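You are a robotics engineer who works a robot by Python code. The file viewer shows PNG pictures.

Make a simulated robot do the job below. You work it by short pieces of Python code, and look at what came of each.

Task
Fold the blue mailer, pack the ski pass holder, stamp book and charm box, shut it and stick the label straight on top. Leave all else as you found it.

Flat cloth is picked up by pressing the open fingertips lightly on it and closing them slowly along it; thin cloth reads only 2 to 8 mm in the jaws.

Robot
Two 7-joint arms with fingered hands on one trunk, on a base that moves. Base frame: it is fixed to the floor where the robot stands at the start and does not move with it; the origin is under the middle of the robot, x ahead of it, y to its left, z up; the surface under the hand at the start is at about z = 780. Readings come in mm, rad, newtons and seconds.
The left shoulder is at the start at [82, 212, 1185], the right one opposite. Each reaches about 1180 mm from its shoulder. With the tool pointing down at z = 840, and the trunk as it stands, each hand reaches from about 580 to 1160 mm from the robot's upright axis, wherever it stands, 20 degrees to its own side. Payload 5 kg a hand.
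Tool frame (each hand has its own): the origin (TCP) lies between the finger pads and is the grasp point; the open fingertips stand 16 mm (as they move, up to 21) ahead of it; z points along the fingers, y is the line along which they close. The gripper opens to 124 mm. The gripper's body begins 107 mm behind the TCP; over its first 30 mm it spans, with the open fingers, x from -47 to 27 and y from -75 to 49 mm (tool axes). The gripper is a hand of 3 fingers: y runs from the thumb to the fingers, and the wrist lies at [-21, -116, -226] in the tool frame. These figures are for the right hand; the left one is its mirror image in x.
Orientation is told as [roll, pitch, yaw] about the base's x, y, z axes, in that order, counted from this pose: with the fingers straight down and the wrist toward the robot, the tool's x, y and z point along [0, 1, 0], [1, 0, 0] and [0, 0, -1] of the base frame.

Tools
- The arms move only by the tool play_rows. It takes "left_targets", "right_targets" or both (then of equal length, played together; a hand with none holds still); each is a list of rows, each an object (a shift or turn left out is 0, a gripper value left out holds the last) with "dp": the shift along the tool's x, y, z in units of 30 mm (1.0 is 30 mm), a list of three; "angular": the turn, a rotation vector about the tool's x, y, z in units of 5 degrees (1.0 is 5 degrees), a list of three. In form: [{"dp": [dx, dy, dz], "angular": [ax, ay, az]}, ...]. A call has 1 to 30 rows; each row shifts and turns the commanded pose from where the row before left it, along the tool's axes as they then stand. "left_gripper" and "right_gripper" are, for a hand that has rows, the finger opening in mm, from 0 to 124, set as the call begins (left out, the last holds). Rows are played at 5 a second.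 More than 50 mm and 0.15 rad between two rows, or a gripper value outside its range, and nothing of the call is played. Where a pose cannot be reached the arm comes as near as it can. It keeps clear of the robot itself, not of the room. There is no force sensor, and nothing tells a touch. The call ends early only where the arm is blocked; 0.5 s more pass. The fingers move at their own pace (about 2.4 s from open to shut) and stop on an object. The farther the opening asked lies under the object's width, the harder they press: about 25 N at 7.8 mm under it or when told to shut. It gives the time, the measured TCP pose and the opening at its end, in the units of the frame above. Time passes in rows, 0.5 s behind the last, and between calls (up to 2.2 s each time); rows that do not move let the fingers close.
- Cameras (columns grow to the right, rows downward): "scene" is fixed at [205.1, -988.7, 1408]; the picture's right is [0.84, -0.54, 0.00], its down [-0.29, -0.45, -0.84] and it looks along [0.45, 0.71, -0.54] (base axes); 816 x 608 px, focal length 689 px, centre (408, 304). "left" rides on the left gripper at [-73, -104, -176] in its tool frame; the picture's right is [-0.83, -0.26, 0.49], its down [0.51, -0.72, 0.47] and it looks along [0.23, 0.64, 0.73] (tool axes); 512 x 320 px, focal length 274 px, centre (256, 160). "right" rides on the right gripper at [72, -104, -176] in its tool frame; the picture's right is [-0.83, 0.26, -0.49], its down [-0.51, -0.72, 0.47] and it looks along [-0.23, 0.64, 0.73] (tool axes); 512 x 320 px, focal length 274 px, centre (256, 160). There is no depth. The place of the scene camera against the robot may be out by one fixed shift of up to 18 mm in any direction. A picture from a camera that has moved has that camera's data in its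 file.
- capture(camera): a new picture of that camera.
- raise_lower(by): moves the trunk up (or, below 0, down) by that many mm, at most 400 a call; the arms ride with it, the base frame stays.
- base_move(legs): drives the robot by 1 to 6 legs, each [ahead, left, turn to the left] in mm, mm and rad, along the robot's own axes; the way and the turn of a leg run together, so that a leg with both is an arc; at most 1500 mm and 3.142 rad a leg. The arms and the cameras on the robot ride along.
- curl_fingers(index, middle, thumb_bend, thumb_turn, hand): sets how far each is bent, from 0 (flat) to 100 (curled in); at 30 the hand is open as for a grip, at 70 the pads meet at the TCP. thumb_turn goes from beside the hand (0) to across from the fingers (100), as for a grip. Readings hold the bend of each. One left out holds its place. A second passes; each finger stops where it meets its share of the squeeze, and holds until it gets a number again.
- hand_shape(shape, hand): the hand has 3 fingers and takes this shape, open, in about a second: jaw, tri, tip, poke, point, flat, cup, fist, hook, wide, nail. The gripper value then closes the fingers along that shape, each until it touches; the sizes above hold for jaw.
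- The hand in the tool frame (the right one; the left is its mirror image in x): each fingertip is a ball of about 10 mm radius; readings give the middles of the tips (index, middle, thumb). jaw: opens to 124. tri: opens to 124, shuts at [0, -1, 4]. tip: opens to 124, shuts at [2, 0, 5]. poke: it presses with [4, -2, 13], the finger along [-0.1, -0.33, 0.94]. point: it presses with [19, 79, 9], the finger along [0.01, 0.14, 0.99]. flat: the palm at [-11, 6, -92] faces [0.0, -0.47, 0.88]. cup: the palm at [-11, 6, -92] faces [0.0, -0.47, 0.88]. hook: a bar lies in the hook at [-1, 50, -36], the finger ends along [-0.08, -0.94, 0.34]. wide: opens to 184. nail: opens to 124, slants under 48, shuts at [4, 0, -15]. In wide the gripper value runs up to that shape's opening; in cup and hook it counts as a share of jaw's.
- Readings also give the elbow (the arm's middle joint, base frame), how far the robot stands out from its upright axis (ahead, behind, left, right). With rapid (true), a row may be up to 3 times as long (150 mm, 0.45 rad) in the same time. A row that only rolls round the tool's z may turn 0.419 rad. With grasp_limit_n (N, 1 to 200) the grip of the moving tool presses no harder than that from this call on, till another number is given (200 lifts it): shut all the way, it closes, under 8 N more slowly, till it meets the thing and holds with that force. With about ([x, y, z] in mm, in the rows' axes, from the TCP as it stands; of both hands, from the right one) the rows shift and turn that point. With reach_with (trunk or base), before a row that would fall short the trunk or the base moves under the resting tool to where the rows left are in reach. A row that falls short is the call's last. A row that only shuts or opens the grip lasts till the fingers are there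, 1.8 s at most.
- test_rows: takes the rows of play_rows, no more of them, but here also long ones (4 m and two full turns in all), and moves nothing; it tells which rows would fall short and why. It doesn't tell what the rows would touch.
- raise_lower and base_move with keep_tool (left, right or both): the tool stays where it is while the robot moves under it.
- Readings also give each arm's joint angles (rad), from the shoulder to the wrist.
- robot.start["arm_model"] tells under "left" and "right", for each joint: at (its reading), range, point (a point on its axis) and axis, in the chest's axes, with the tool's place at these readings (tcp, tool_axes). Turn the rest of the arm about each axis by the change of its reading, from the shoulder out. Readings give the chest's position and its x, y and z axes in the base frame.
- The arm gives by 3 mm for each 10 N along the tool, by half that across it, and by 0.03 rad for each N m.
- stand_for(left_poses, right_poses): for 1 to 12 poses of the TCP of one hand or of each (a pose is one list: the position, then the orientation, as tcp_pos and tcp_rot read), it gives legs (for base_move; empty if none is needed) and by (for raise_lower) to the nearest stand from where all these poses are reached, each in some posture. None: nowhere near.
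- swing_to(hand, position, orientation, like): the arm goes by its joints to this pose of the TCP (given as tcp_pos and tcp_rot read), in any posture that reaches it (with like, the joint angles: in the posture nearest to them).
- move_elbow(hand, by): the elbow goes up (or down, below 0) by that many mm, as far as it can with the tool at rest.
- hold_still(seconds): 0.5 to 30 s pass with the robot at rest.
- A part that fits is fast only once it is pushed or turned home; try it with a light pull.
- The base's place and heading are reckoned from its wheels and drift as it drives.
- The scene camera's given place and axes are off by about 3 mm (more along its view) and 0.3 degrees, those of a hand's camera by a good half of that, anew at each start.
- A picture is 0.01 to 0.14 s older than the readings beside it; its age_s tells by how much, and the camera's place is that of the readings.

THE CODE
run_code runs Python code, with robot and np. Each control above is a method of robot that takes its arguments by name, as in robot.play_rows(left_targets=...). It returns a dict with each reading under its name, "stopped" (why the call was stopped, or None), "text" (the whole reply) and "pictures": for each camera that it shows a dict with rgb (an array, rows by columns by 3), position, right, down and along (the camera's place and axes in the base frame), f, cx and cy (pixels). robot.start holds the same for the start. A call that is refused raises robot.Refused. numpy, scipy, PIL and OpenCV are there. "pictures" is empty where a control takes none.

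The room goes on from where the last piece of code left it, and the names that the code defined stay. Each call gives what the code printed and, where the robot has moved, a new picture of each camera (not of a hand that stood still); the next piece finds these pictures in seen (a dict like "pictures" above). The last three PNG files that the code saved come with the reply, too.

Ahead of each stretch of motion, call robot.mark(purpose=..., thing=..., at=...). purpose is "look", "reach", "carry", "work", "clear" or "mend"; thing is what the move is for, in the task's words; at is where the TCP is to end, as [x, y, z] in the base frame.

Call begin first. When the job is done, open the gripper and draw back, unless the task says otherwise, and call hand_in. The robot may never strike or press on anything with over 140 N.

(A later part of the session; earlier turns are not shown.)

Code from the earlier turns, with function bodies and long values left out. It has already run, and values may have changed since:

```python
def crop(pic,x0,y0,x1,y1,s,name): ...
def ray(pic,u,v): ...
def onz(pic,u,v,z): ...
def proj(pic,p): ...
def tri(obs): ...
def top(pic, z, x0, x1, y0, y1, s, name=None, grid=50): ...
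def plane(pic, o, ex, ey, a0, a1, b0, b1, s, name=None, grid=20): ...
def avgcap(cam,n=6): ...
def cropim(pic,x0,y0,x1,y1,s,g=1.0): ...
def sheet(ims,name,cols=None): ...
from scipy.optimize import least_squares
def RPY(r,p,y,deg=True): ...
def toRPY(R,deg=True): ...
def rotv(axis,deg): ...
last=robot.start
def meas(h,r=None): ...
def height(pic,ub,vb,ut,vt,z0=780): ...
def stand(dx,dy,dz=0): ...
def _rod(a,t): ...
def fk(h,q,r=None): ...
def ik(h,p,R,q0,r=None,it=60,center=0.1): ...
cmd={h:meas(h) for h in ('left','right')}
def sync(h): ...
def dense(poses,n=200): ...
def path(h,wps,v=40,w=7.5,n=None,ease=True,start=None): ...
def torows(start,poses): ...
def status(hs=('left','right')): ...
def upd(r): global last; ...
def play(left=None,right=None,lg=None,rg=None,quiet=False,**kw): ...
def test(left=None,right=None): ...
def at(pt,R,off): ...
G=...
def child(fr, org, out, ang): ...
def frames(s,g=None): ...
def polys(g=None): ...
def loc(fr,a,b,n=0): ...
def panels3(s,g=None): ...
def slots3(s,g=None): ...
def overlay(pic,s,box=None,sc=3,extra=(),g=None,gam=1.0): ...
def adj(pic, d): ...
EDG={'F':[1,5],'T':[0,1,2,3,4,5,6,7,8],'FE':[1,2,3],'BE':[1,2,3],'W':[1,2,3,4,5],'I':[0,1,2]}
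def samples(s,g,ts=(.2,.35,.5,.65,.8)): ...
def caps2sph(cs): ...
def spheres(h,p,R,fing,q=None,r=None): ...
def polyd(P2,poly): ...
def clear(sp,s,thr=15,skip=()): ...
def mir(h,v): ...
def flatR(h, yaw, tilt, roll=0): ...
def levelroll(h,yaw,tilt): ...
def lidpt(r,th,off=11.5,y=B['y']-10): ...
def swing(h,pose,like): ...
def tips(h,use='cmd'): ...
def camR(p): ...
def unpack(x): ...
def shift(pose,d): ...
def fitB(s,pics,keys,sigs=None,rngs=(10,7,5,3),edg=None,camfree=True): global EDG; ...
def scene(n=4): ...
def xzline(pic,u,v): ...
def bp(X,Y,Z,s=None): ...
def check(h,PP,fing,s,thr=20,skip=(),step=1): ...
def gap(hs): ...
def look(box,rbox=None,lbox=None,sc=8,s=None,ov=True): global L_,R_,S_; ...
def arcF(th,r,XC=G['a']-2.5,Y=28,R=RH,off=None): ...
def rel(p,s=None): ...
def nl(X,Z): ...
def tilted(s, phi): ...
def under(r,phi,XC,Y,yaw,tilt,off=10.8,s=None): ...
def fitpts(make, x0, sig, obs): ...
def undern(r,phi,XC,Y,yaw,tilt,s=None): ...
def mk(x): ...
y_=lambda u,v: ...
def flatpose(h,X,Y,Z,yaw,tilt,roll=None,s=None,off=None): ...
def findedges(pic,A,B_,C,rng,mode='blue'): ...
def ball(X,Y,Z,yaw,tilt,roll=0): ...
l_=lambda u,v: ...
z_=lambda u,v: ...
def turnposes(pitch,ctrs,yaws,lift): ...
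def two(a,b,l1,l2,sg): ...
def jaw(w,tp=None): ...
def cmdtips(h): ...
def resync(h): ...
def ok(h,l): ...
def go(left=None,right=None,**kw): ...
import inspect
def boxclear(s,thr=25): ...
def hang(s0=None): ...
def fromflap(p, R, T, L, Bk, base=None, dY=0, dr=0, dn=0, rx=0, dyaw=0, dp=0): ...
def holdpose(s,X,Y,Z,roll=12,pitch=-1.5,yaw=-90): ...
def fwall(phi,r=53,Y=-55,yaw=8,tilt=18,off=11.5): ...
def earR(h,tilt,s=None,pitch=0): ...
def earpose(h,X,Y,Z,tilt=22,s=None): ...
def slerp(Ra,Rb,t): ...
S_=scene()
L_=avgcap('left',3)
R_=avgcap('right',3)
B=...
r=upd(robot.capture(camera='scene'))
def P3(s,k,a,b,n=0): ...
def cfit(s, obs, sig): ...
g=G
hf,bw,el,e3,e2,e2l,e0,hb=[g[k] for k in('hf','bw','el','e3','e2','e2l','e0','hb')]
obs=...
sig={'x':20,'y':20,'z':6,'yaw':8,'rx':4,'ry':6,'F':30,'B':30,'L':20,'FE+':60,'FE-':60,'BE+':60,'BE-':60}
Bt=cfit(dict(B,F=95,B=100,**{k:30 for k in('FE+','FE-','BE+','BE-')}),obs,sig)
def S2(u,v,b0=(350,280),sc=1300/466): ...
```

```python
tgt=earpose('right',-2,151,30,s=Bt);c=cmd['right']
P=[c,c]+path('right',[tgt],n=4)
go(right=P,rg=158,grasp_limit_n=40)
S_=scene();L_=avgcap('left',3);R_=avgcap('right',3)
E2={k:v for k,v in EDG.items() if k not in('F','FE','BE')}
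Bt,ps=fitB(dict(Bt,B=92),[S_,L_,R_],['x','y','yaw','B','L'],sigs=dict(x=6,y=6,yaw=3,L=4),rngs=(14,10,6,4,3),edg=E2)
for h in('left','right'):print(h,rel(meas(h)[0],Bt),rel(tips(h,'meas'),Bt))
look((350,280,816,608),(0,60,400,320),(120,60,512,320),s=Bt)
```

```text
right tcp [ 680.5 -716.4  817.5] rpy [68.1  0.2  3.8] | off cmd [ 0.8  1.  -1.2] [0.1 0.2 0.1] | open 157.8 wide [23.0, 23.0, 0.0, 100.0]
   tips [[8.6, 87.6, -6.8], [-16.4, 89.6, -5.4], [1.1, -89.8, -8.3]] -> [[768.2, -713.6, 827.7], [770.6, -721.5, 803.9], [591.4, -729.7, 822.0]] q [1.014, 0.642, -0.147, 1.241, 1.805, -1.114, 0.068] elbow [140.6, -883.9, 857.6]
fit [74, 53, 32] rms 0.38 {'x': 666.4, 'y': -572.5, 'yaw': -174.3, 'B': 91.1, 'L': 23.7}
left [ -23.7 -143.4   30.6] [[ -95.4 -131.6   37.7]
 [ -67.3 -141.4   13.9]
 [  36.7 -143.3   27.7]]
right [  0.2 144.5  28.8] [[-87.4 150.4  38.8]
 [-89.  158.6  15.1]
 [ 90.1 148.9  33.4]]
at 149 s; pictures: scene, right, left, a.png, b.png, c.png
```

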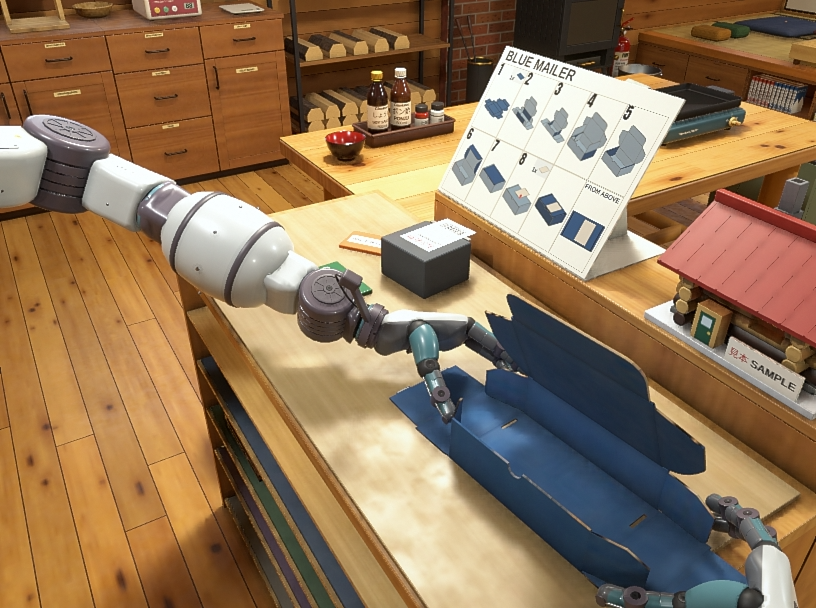

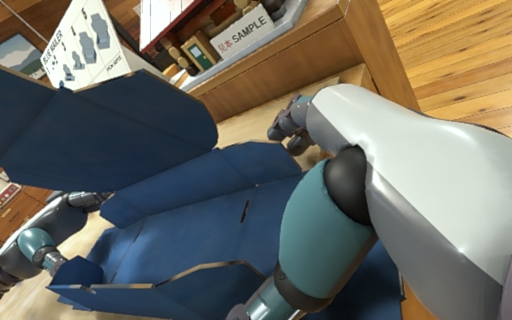

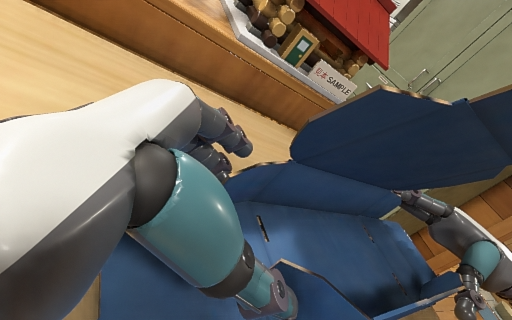

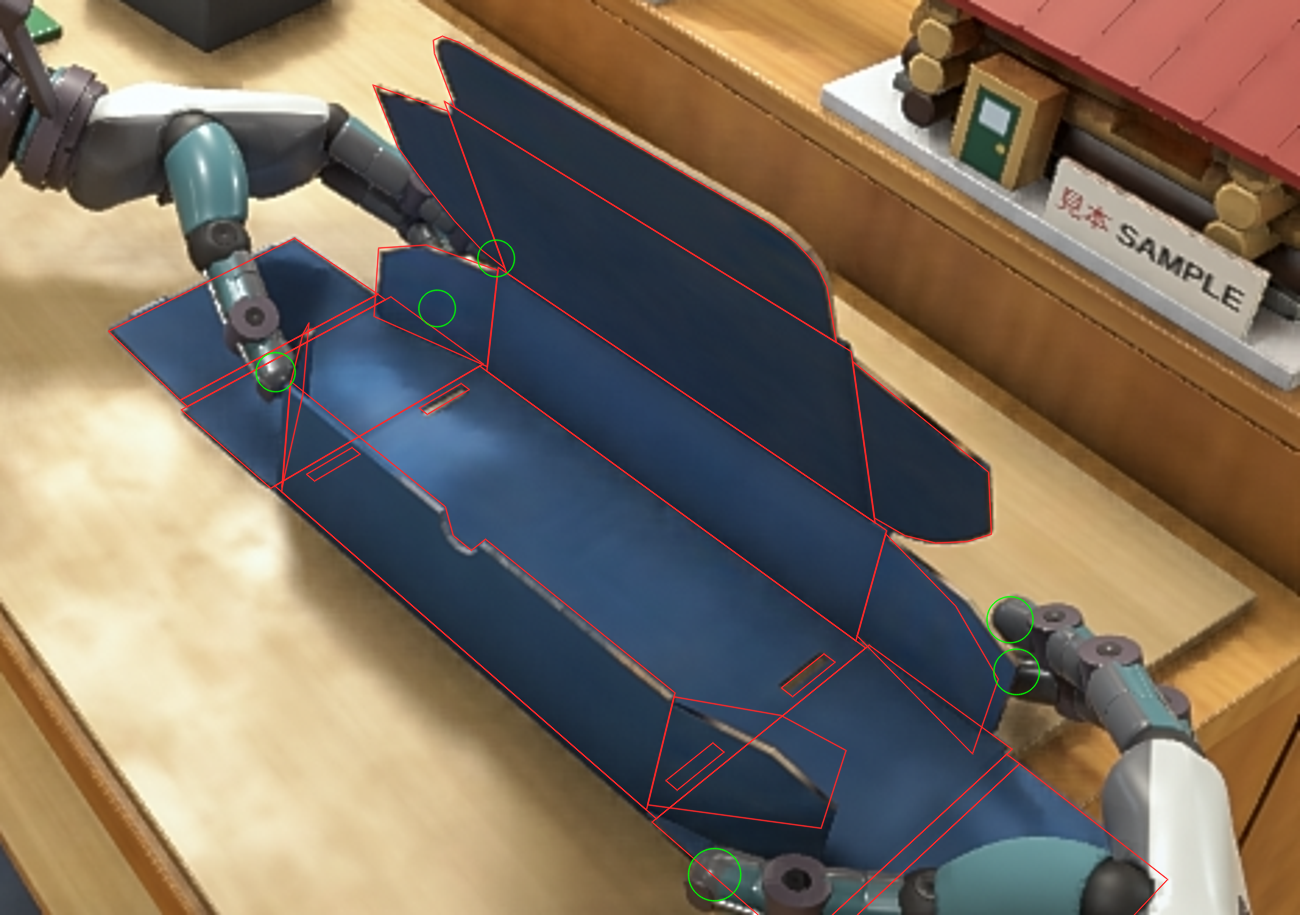

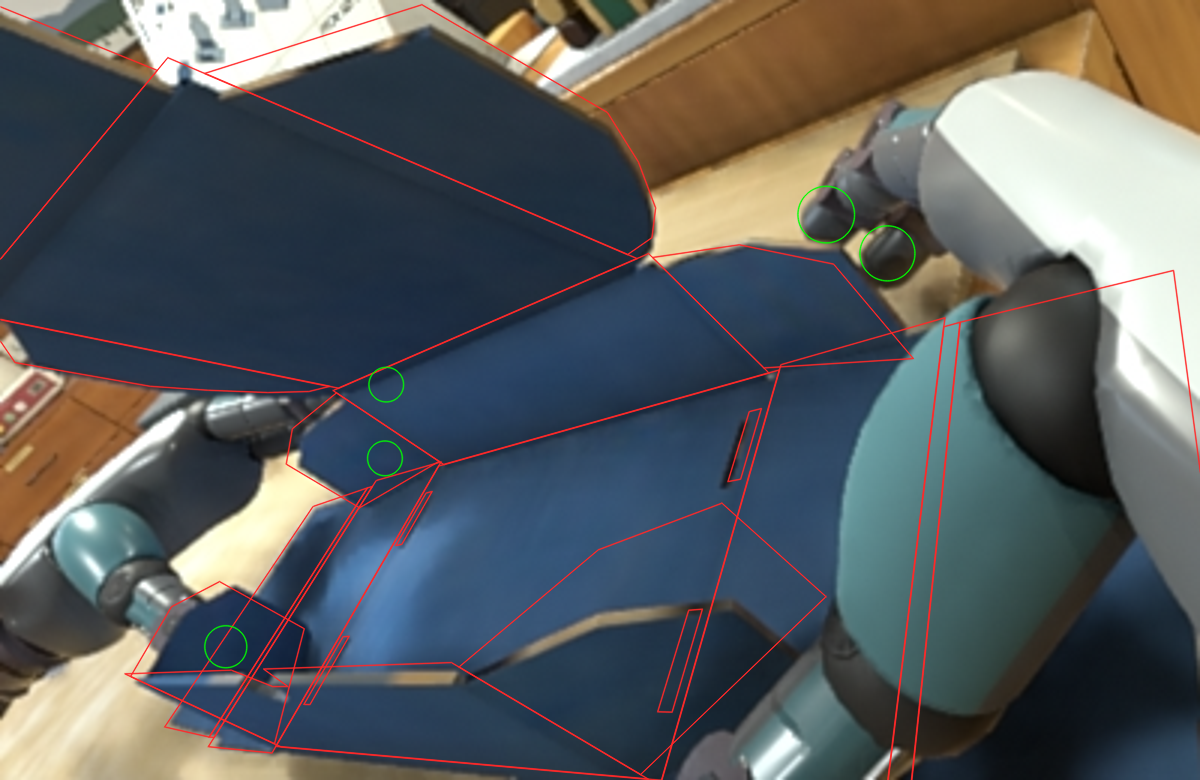

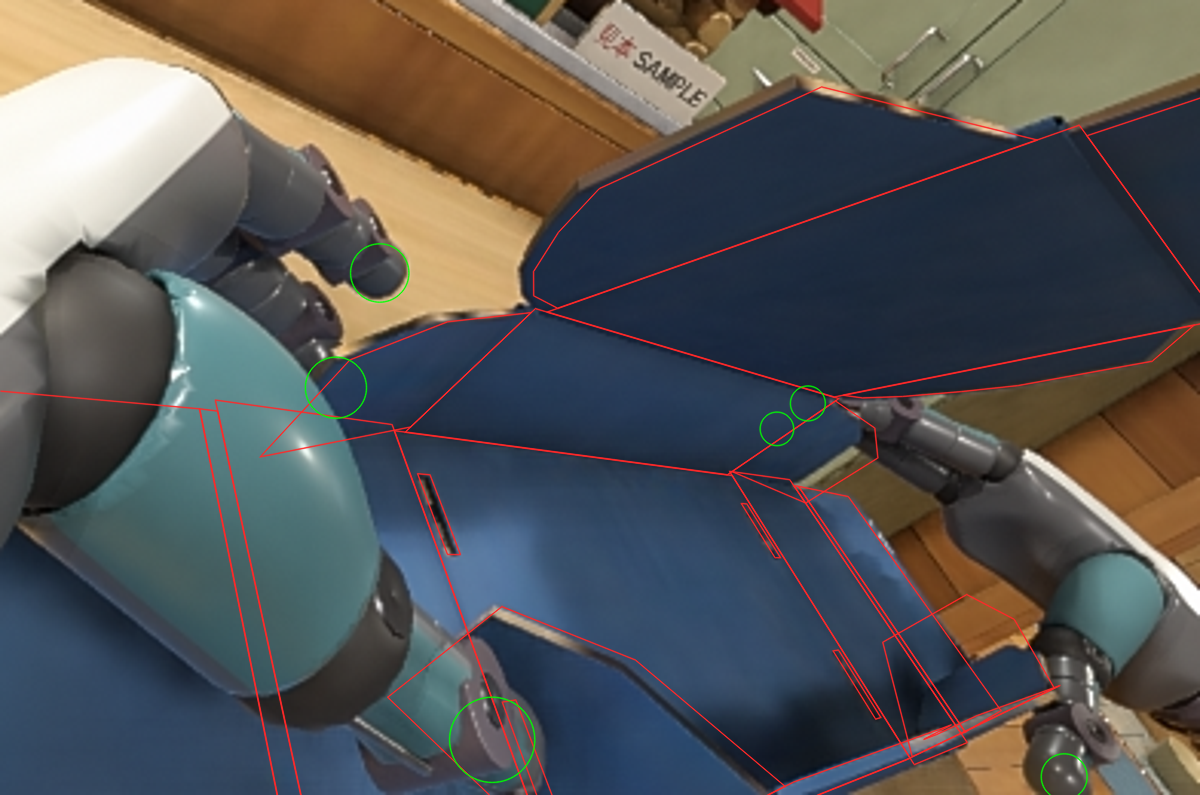

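```python
Bt.update({'F':90,'FE+':26,'FE-':52,'BE+':4,'BE-':14})
def earR2(h,tilt,dn,yaw):  # dn: thumb side down, deg
    return RPY((90-tilt)*(1 if h=='right' else -1),0,yaw)@rotv([0,0,1],dn*(1 if h=='right' else -1))
TL=np.array([[-9,80,0],[16.3,45.5,4.6],[.5,-62,4.5]])
for dn in (8,11,13):
    R=earR2('left',27,dn,3);ps=at(bp(37,-143,6,Bt),R,TL[2]);print(dn,rel(ps[0]+TL@R.T,Bt).round(1).tolist(),rel(ps[0]+R@[21,-116,-226],Bt))
TR=np.array([[8.5,80,0],[-16.3,45,5],[0,-47,3.5]])
for dn in (6,8):
    R=earR2('right',27,dn,Bt['yaw']+180);ps=(bp(0,150,22,Bt),R);print(dn,rel(ps[0]+TR@R.T,Bt).round(1).tolist(),rel(ps[0]+np.array(last['right_fingertips'])@R.T,Bt).round(1).tolist(),rel(ps[0]+R@[-21,-116,-226],Bt))
```

```text
8 [[-105.2, -145.0, -1.4], [-67.7, -151.8, -21.5], [37.0, -143.0, 6.0]] [  83.2 -357.    98.5]
11 [[-104.6, -148.4, -8.0], [-66.1, -154.3, -26.4], [37.0, -143.0, 6.0]] [  83.9 -355.7  101.1]
13 [[-104.0, -150.7, -12.4], [-64.9, -156.0, -29.5], [37.0, -143.0, 6.0]] [  84.2 -354.8  102.9]
6 [[-80.5, 150.0, 22.0], [-43.0, 155.1, 1.0], [46.7, 144.6, 24.8]] [[-88.0, 156.3, 24.4], [-87.4, 166.6, 1.5], [89.2, 152.6, 35.3]] [117.4 355.  117.8]
8 [[-80.4, 151.2, 19.5], [-42.3, 155.8, -0.3], [46.5, 143.9, 26.3]] [[-87.9, 157.7, 21.7], [-86.4, 167.9, -1.2], [88.7, 151.2, 38.0]] [117.6 353.1 121.5]
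at 149 s; pictures: none, as the robot has not moved
```

```python
def earR2(h,tilt,dn,yaw):  # dn: thumb side down, deg
    return RPY((90-tilt)*(1 if h=='right' else -1),0,yaw)@rotv([0,0,1],-dn*(1 if h=='right' else -1))
for dn,yw in ((12,5),(13,7)):
    R=earR2('left',28,dn,yw);ps=at(bp(37,-145,6,Bt),R,TL[2]);print(dn,rel(ps[0]+TL@R.T,Bt).round(1).tolist(),rel(ps[0]+R@[21,-116,-226],Bt))
print(rel(cmd['left'][0]+TL@cmd['left'][1].T,Bt))
for dn in (7,9,10):
    R=earR2('right',28,dn,Bt['yaw']+180+3);ps=(bp(0,150,24,Bt),R);print(dn,rel(ps[0]+TR@R.T,Bt).round(1).tolist(),rel(ps[0]+np.array(last['right_fingertips'])@R.T,Bt).round(1).tolist(),rel(ps[0]+R@[-21,-116,-226],Bt))
```

```text
12 [[-99.8, -129.3, 42.2], [-71.4, -140.4, 11.9], [37.0, -145.0, 6.0]] [  82.8 -364.1   85.8]
13 [[-99.6, -132.9, 44.3], [-71.4, -143.3, 13.5], [37.0, -145.0, 6.0]] [  89.9 -362.8   85.1]
[[-103.1 -132.1   39.1]
 [ -69.1 -139.6   14. ]
 [  38.6 -141.5   28.8]]
7 [[-77.8, 137.3, 39.9], [-46.6, 148.2, 12.1], [46.6, 152.1, 17.4]] [[-85.7, 142.4, 44.0], [-91.2, 152.5, 21.7], [88.5, 166.6, 19.4]] [101.  371.3 100.3]
9 [[-77.1, 136.1, 42.3], [-46.9, 147.4, 13.6], [46.4, 152.8, 16.0]] [[-84.9, 141.0, 46.6], [-91.2, 151.0, 24.5], [88.1, 168.1, 16.7]] [ 99.6 373.   96.8]
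10 [[-76.7, 135.4, 43.5], [-47.0, 147.0, 14.3], [46.2, 153.2, 15.2]] [[-84.4, 140.4, 47.9], [-91.2, 150.3, 25.9], [87.8, 168.8, 15.3]] [ 98.9 373.9  95.1]
at 149 s; pictures: none, as the robot has not moved
```

```python
R=earR2('left',26,13,5.5);La=at(bp(37.5,-144,6.5,Bt),R,TL[2]);print(rel(La[0]+TL@R.T,Bt),rel(La[0]+R@[21,-116,-226],Bt))
Ra=(bp(-1,150,30,Bt),earR2('right',22,0,Bt['yaw']+180))
robot.mark(purpose='reach',thing='blue mailer side panel and ears',at=[float(v) for v in La[0]])
go(left=path('left',[La],n=6),right=path('right',[Ra],n=3))
S_=scene();L_=avgcap('left',3);R_=avgcap('right',3)
Bt,ps=fitB(Bt,[S_,L_,R_],['x','y','yaw','B','L'],sigs=dict(x=6,y=6,yaw=3,L=4),rngs=(10,6,4,3),edg=E2)
for h in('left','right'):print(h,rel(meas(h)[0],Bt),rel(tips(h,'meas'),Bt))
look((350,280,816,608),None,(120,60,512,320),s=Bt)
```

```text
[[ -98.7 -129.7   45.3]
 [ -70.8 -139.8   14.2]
 [  37.5 -144.     6.5]] [  84.7 -365.7   77.9]
left tcp [ 673.4 -426.   813.6] rpy [-63.5 -11.6  -0.2] | off cmd [-1.7  3.4  2.3] [-0.1  0.1  0. ] | open 123.6 fingers [28.0, 48.0, 35.0, 97.0]
   tips [[-9.1, 78.2, 1.0], [15.8, 43.2, 4.7], [-4.4, -60.0, 5.3]] -> [[748.4, -431.3, 836.8], [719.0, -423.3, 806.4], [614.3, -432.5, 803.1]] q [1.635, 0.714, -1.571, 1.614, 2.342, 0.14, 0.0] elbow [279.4, 110.5, 1007.3]
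right tcp [ 683.8 -720.7  817.8] rpy [68.1  0.2  5.8] | off cmd [ 1.6  1.1 -0.9] [0.1 0.2 0.1] | open 157.8 wide [23.0, 23.0, 0.0, 100.0]
   tips [[8.6, 87.6, -6.8], [-16.4, 89.6, -5.4], [1.1, -89.8, -8.3]] -> [[771.3, -715.0, 828.1], [774.0, -722.7, 804.3], [595.2, -737.0, 822.2]] q [1.044, 0.639, -0.154, 1.194, 1.819, -1.161, 0.031] elbow [152.6, -879.9, 861.7]
fit [80, 60, 36] rms 0.4 {'x': 667.4, 'y': -576.5, 'yaw': -173.8, 'B': 86.0, 'L': 24.7}
left [ -22.2 -149.    23.7] [[ -96.3 -135.8   46.8]
 [ -67.8 -146.7   16.4]
 [  37.2 -149.    13.3]]
right [ -0.8 145.   29.1] [[-88.4 148.7  39.2]
 [-90.2 156.9  15.5]
 [ 89.1 151.7  33.6]]
at 150 s; pictures: scene, right, left, a.png, c.png
```

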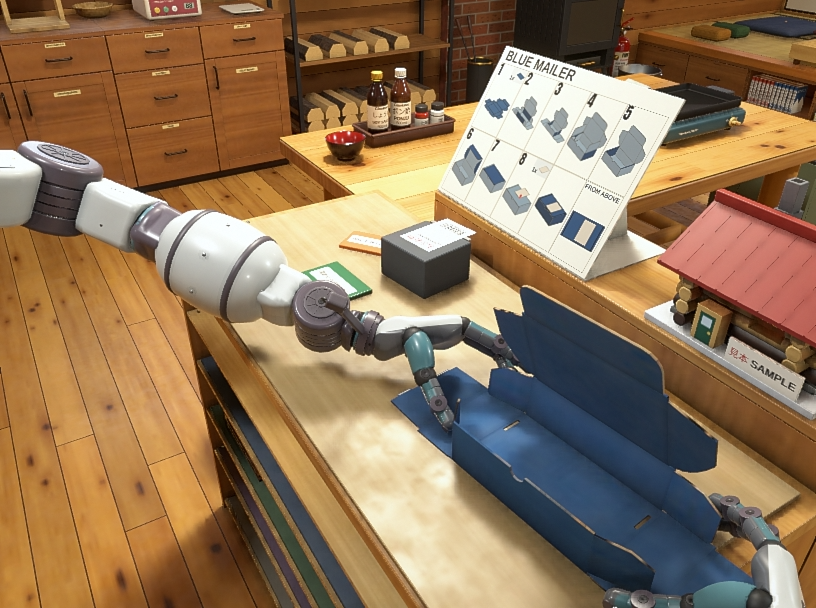

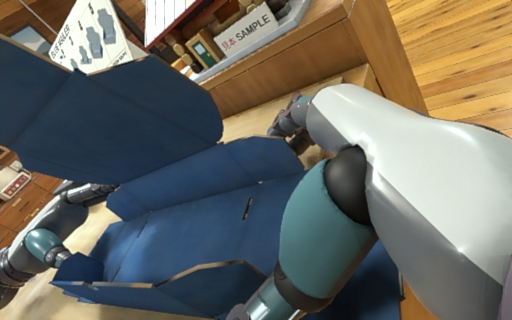

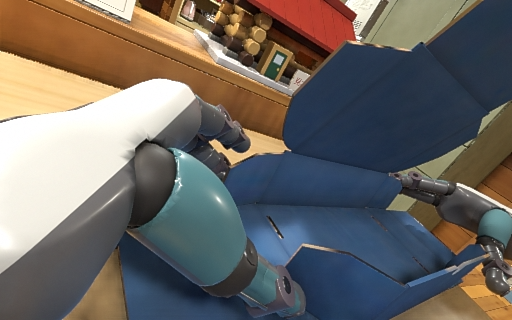

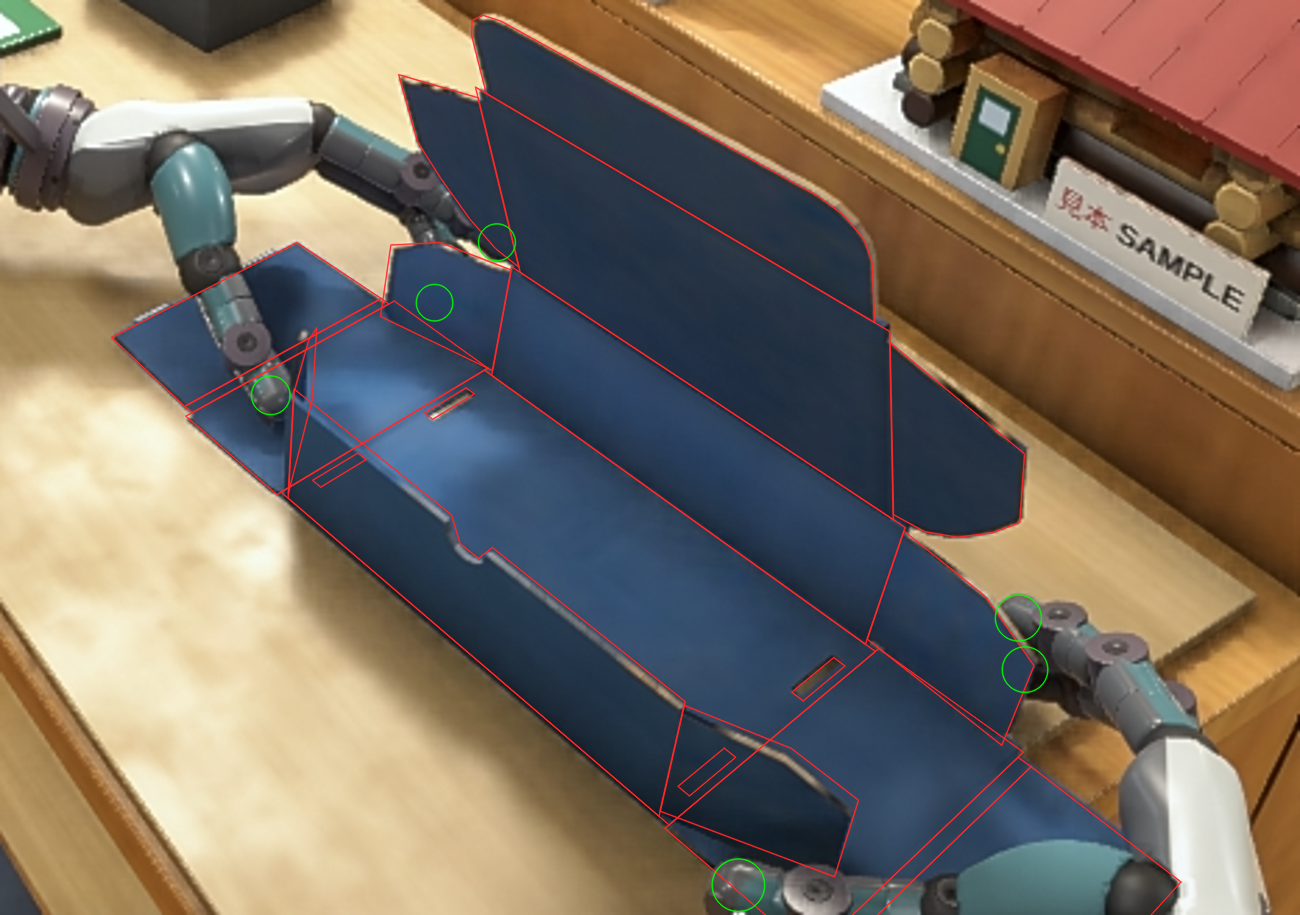

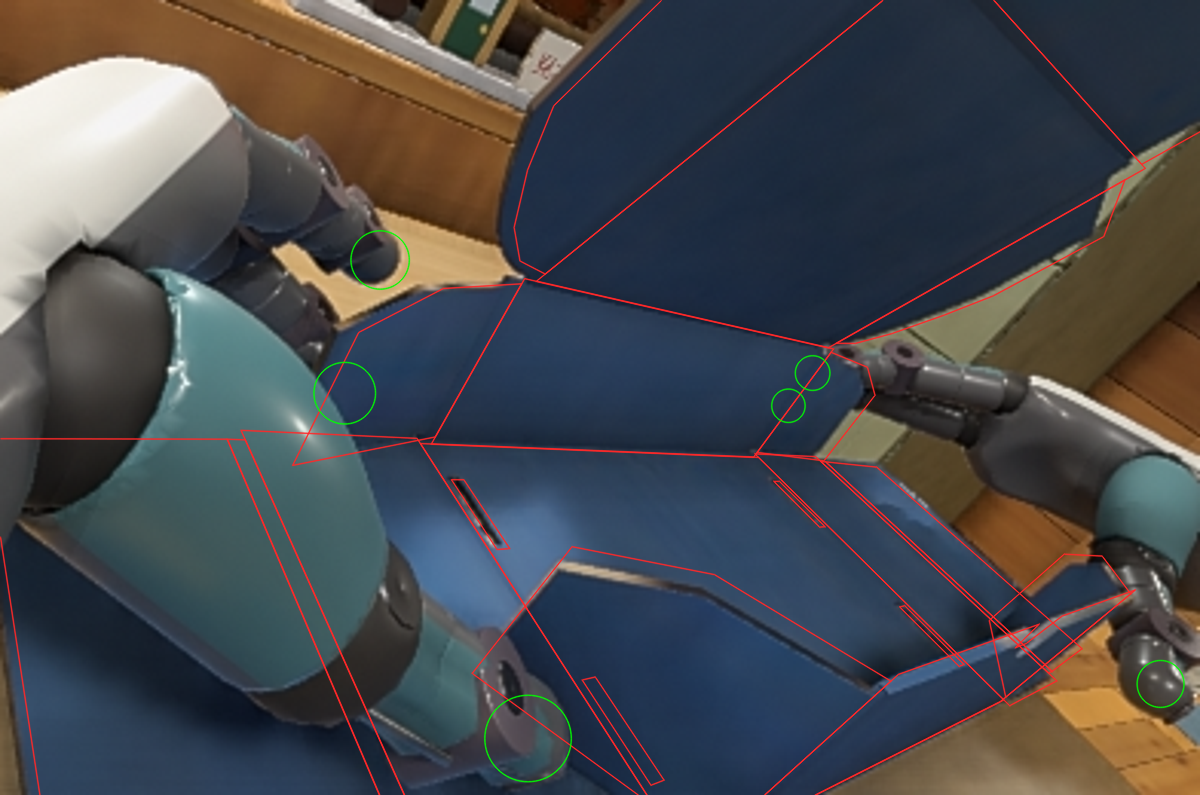

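```python
La=shift(La,[0,0,-3]);Ra=(bp(-1,149,29.5,Bt),earR2('right',22,0,Bt['yaw']+180))
robot.mark(purpose='work',thing='blue mailer right ears',at=[float(v) for v in earpose('right',0,85,30,s=Bt)[0]])
go(left=[La],right=[Ra],quiet=True)
upd(robot.curl_fingers(hand='right',middle=49,thumb_bend=49));
upd(robot.hold_still(seconds=.5));status()
for h in('left','right'):print(h,rel(meas(h)[0],Bt),rel(tips(h,'meas'),Bt))
look((350,280,816,608),(0,60,400,320),None,s=dict(Bt,**{'FE+':45,'BE+':40}))
```

```text
left tcp [ 674.7 -426.1  812.4] rpy [-63.5 -11.4  -0.2] | off cmd [-0.4  3.3  4.1] [-0.1  0.3  0. ] | open 122.8 fingers [28.0, 48.0, 35.0, 96.0]
   tips [[-9.1, 78.2, 1.0], [15.8, 43.2, 4.7], [-5.7, -60.3, 5.5]] -> [[749.8, -431.4, 835.4], [720.3, -423.5, 805.0], [615.0, -433.3, 803.1]] q [1.632, 0.712, -1.569, 1.613, 2.342, 0.138, 0.002] elbow [275.7, 111.1, 1007.2]
right tcp [ 684.1 -725.5  820. ] rpy [68.   0.4  6.4] | off cmd [-0.4 -0.9  1.8] [-0.   0.4  0.2] | open 125.3 fingers [23.0, 53.0, 40.0, 100.0]
   tips [[8.6, 87.6, -6.8], [-15.8, 35.6, 4.1], [-19.6, -48.6, 1.6]] -> [[771.6, -718.9, 829.9], [719.6, -723.7, 803.6], [636.3, -736.7, 801.6]] q [1.059, 0.639, -0.157, 1.171, 1.822, -1.18, 0.021] elbow [159.0, -882.2, 866.1]
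left [ -23.5 -148.8   22.5] [[ -97.7 -135.6   45.4]
 [ -69.1 -146.5   15. ]
 [  36.6 -148.    13.2]]
right [ -0.5 149.8  31.3] [[-88.2 152.6  41.1]
 [-36.  151.9  14.8]
 [ 48.2 155.9  13. ]]
at 153 s; pictures: scene, right, a.png, b.png
```

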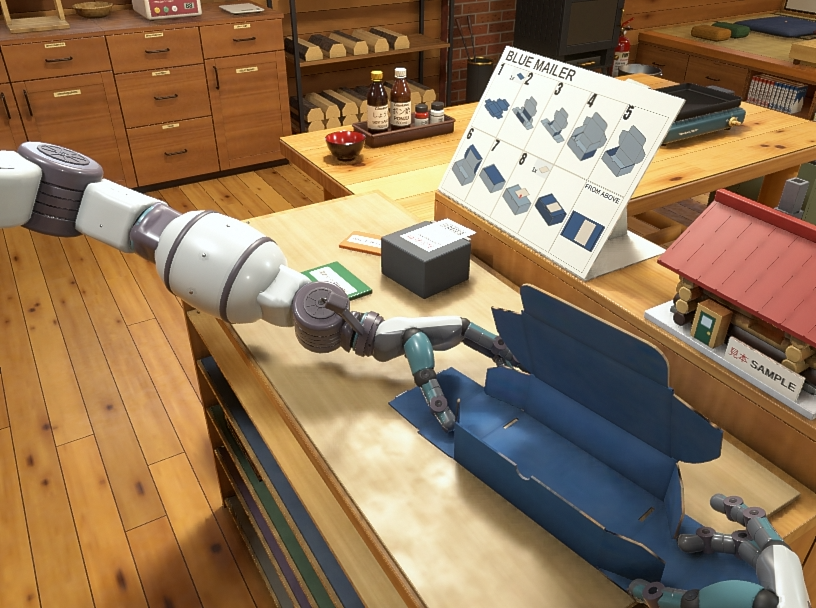

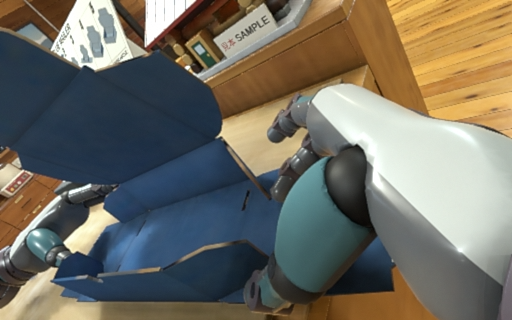

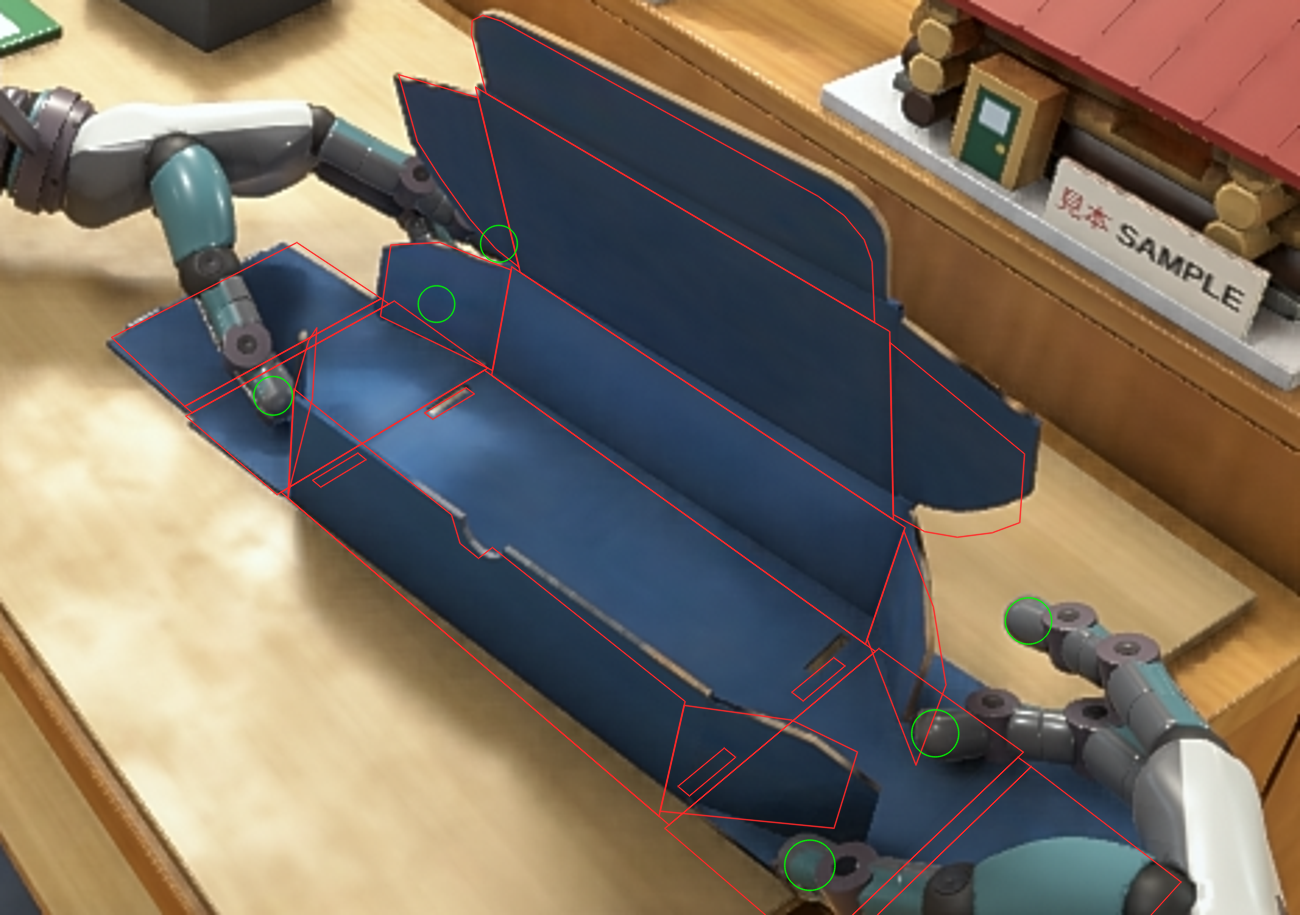

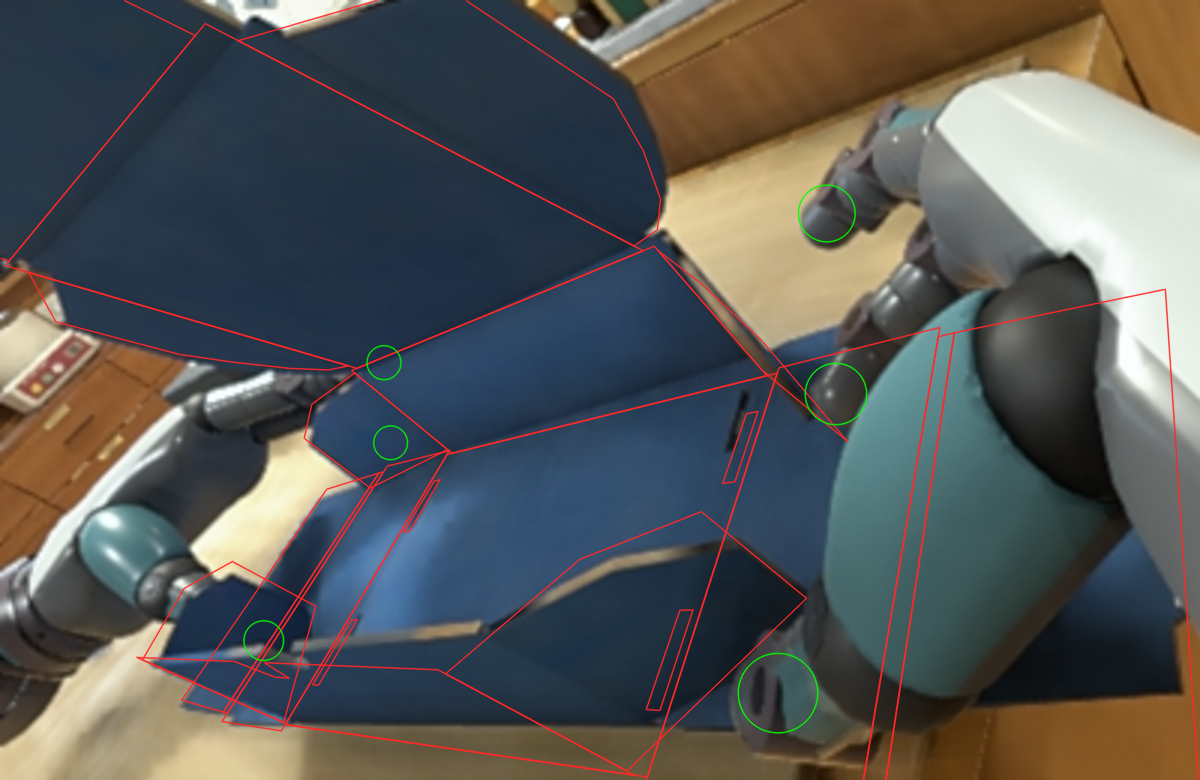

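```python
L_=avgcap('left',3)
Bt,ps=fitB(dict(Bt,x=673,yaw=-170.5),[S_,L_,R_],['x','y','yaw','B','L'],sigs=dict(x=6,y=6,yaw=3,L=4),rngs=(10,6,4,3),edg=E2)
obs=[(S_,(350,280),1300/466,[('F',hf,-bw-1.5,296,392),('F',hf,bw+1.5,712,693),('FE+',el,e3,878,790),('FE+',e2l,e2,812,737),('FE-',el,e3,303,335),('BE-',el,e3,384,248),('BE+',el,e3,930,655),('BE+',el,e0,910,718)]),
(ps[2],(0,60),3,[('FE+',e2l,e2,612,566),('FE+',el,e3,735,545),('F',hf,bw+1.5,482,629),('BE+',el,e3,770,365),('BE+',el,e0,812,415)])]
Bt=cfit(dict(Bt,**{'BE+':50}),obs,{'F':20,'FE+':40,'FE-':40,'BE+':40,'BE-':40})
for h in('left','right'):print(h,rel(meas(h)[0],Bt),rel(tips(h,'meas'),Bt))
overlay(S_,Bt,(350,280,816,608),2.79).save('a.png');overlay(L_,Bt,(120,60,512,320),3).save('c.png')
```

```text
fit [76, 49, 40] rms 0.46 {'x': 674.3, 'y': -573.9, 'yaw': -170.7, 'B': 85.3, 'L': 25.4}
{'F': 87.4, 'FE+': 20.3, 'FE-': 49.1, 'BE+': 50.3, 'BE-': 17.7} err [ 1.7  1.2  1.3  1.4  3.6  2.1  1.2  6.6  0.2  2.3  1.1 15.5  4.9]
left [ -24.2 -145.9   22.5] [[ -97.6 -128.7   45.4]
 [ -69.6 -141.1   15. ]
 [  35.8 -148.3   13.2]]
right [ 14.7 151.1  31.3] [[-72.7 158.6  41.1]
 [-20.6 155.1  14.9]
 [ 63.7 154.6  13. ]]
at 153 s; pictures: a.png, c.png
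```

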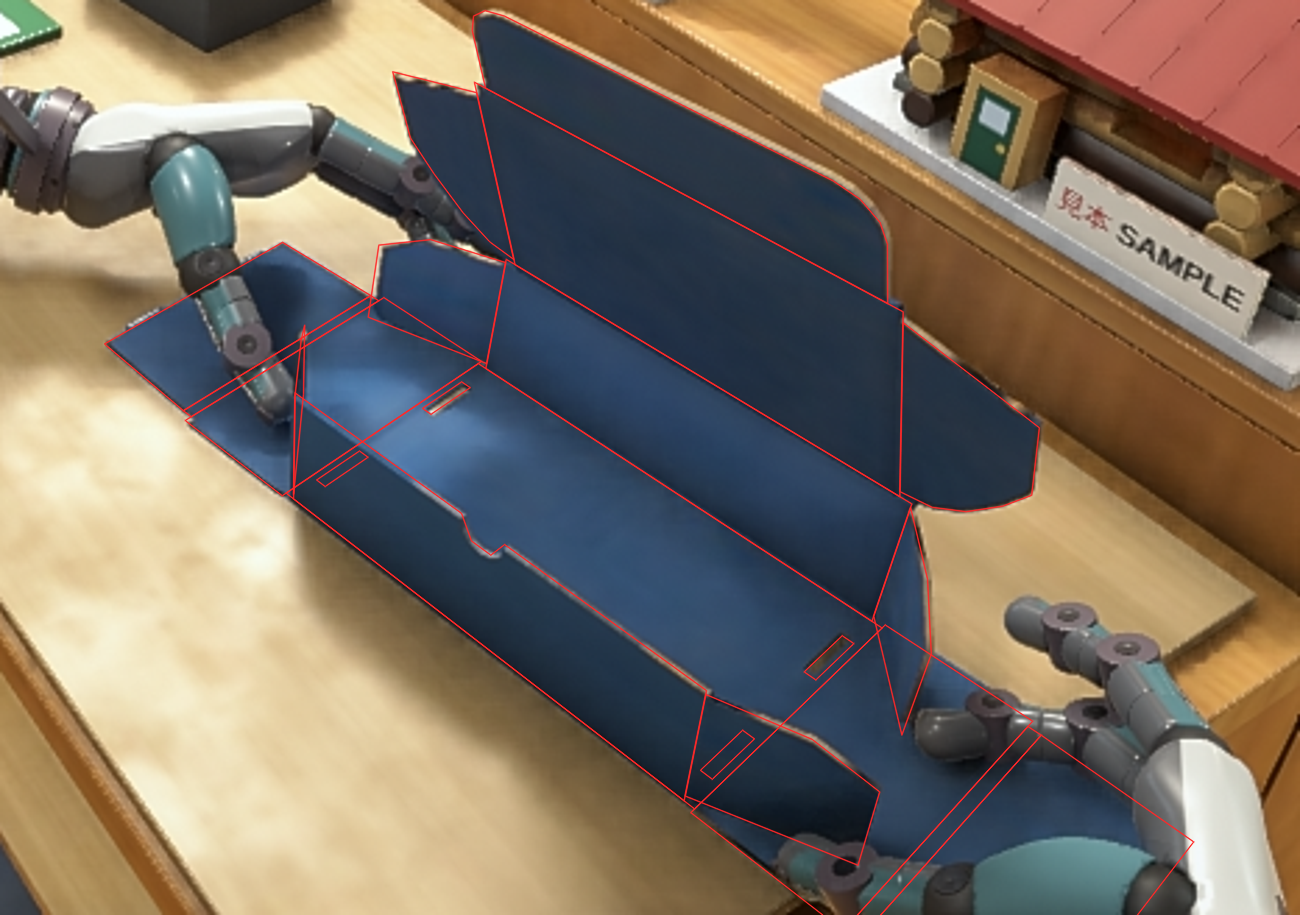

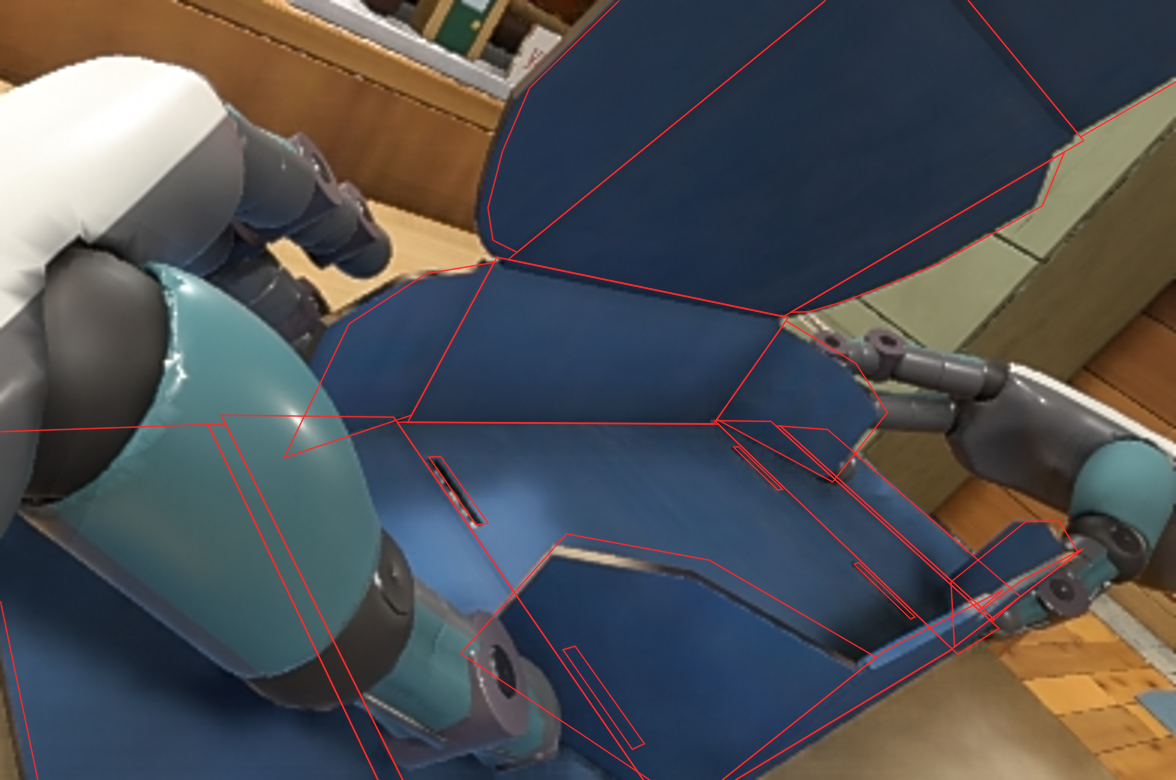

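```python
def rE(X,Y,Z,h='right',tilt=22,dn=0,dy=0): return (bp(X,Y*(1 if h=='right' else -1),Z,Bt),earR2(h,tilt,dn,Bt['yaw']+180+dy))
c=cmd['right']
P=[shift(c,[0,0,4.5]),rE(12,147,35,dy=-2),rE(8,144,35,dy=-1),rE(4,143,34),rE(1,142,33),rE(0,141,32),rE(0,140,32)]
go(right=P,rg=58)
S_=scene();L_=avgcap('left',3);R_=avgcap('right',3)
Bt,ps=fitB(Bt,[S_,L_,R_],['x','y','yaw','B','L'],sigs=dict(x=6,y=6,yaw=3,L=4),rngs=(10,6,4,3),edg=E2)
for h in('left','right'):print(h,rel(meas(h)[0],Bt),rel(tips(h,'meas'),Bt))
look((350,280,816,608),(0,60,400,320),None,s=dict(Bt,**{'FE+':55,'BE+':60}))
```

```text
right tcp [ 696.  -711.9  820.7] rpy [68.   0.1  9.4] | off cmd [-0.8  0.3 -0. ] [-0.   0.1  0.1] | open 66.2 wide [47.0, 54.0, 46.0, 100.0]
   tips [[8.1, 44.1, 5.4], [-16.3, 35.1, 5.6], [-0.2, -46.4, 4.9]] -> [[738.2, -696.8, 826.1], [730.7, -707.1, 803.4], [649.5, -715.1, 818.8]] q [1.126, 0.609, -0.187, 1.096, 1.82, -1.234, -0.021] elbow [183.2, -868.1, 874.9]
fit [68, 52, 25] rms 0.29 {'x': 676.9, 'y': -573.3, 'yaw': -169.9, 'B': 90.7, 'L': 23.4}
left [ -23.8 -145.7   22.1] [[ -96.9 -127.5   45.1]
 [ -69.1 -140.3   14.6]
 [  35.2 -149.3   12.9]]
right [  5.5 139.7  32. ] [[-38.7 132.2  37.3]
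 [-29.5 141.1  14.6]
 [ 51.9 134.6  30.1]]
at 157 s; pictures: scene, right, a.png, b.png
```

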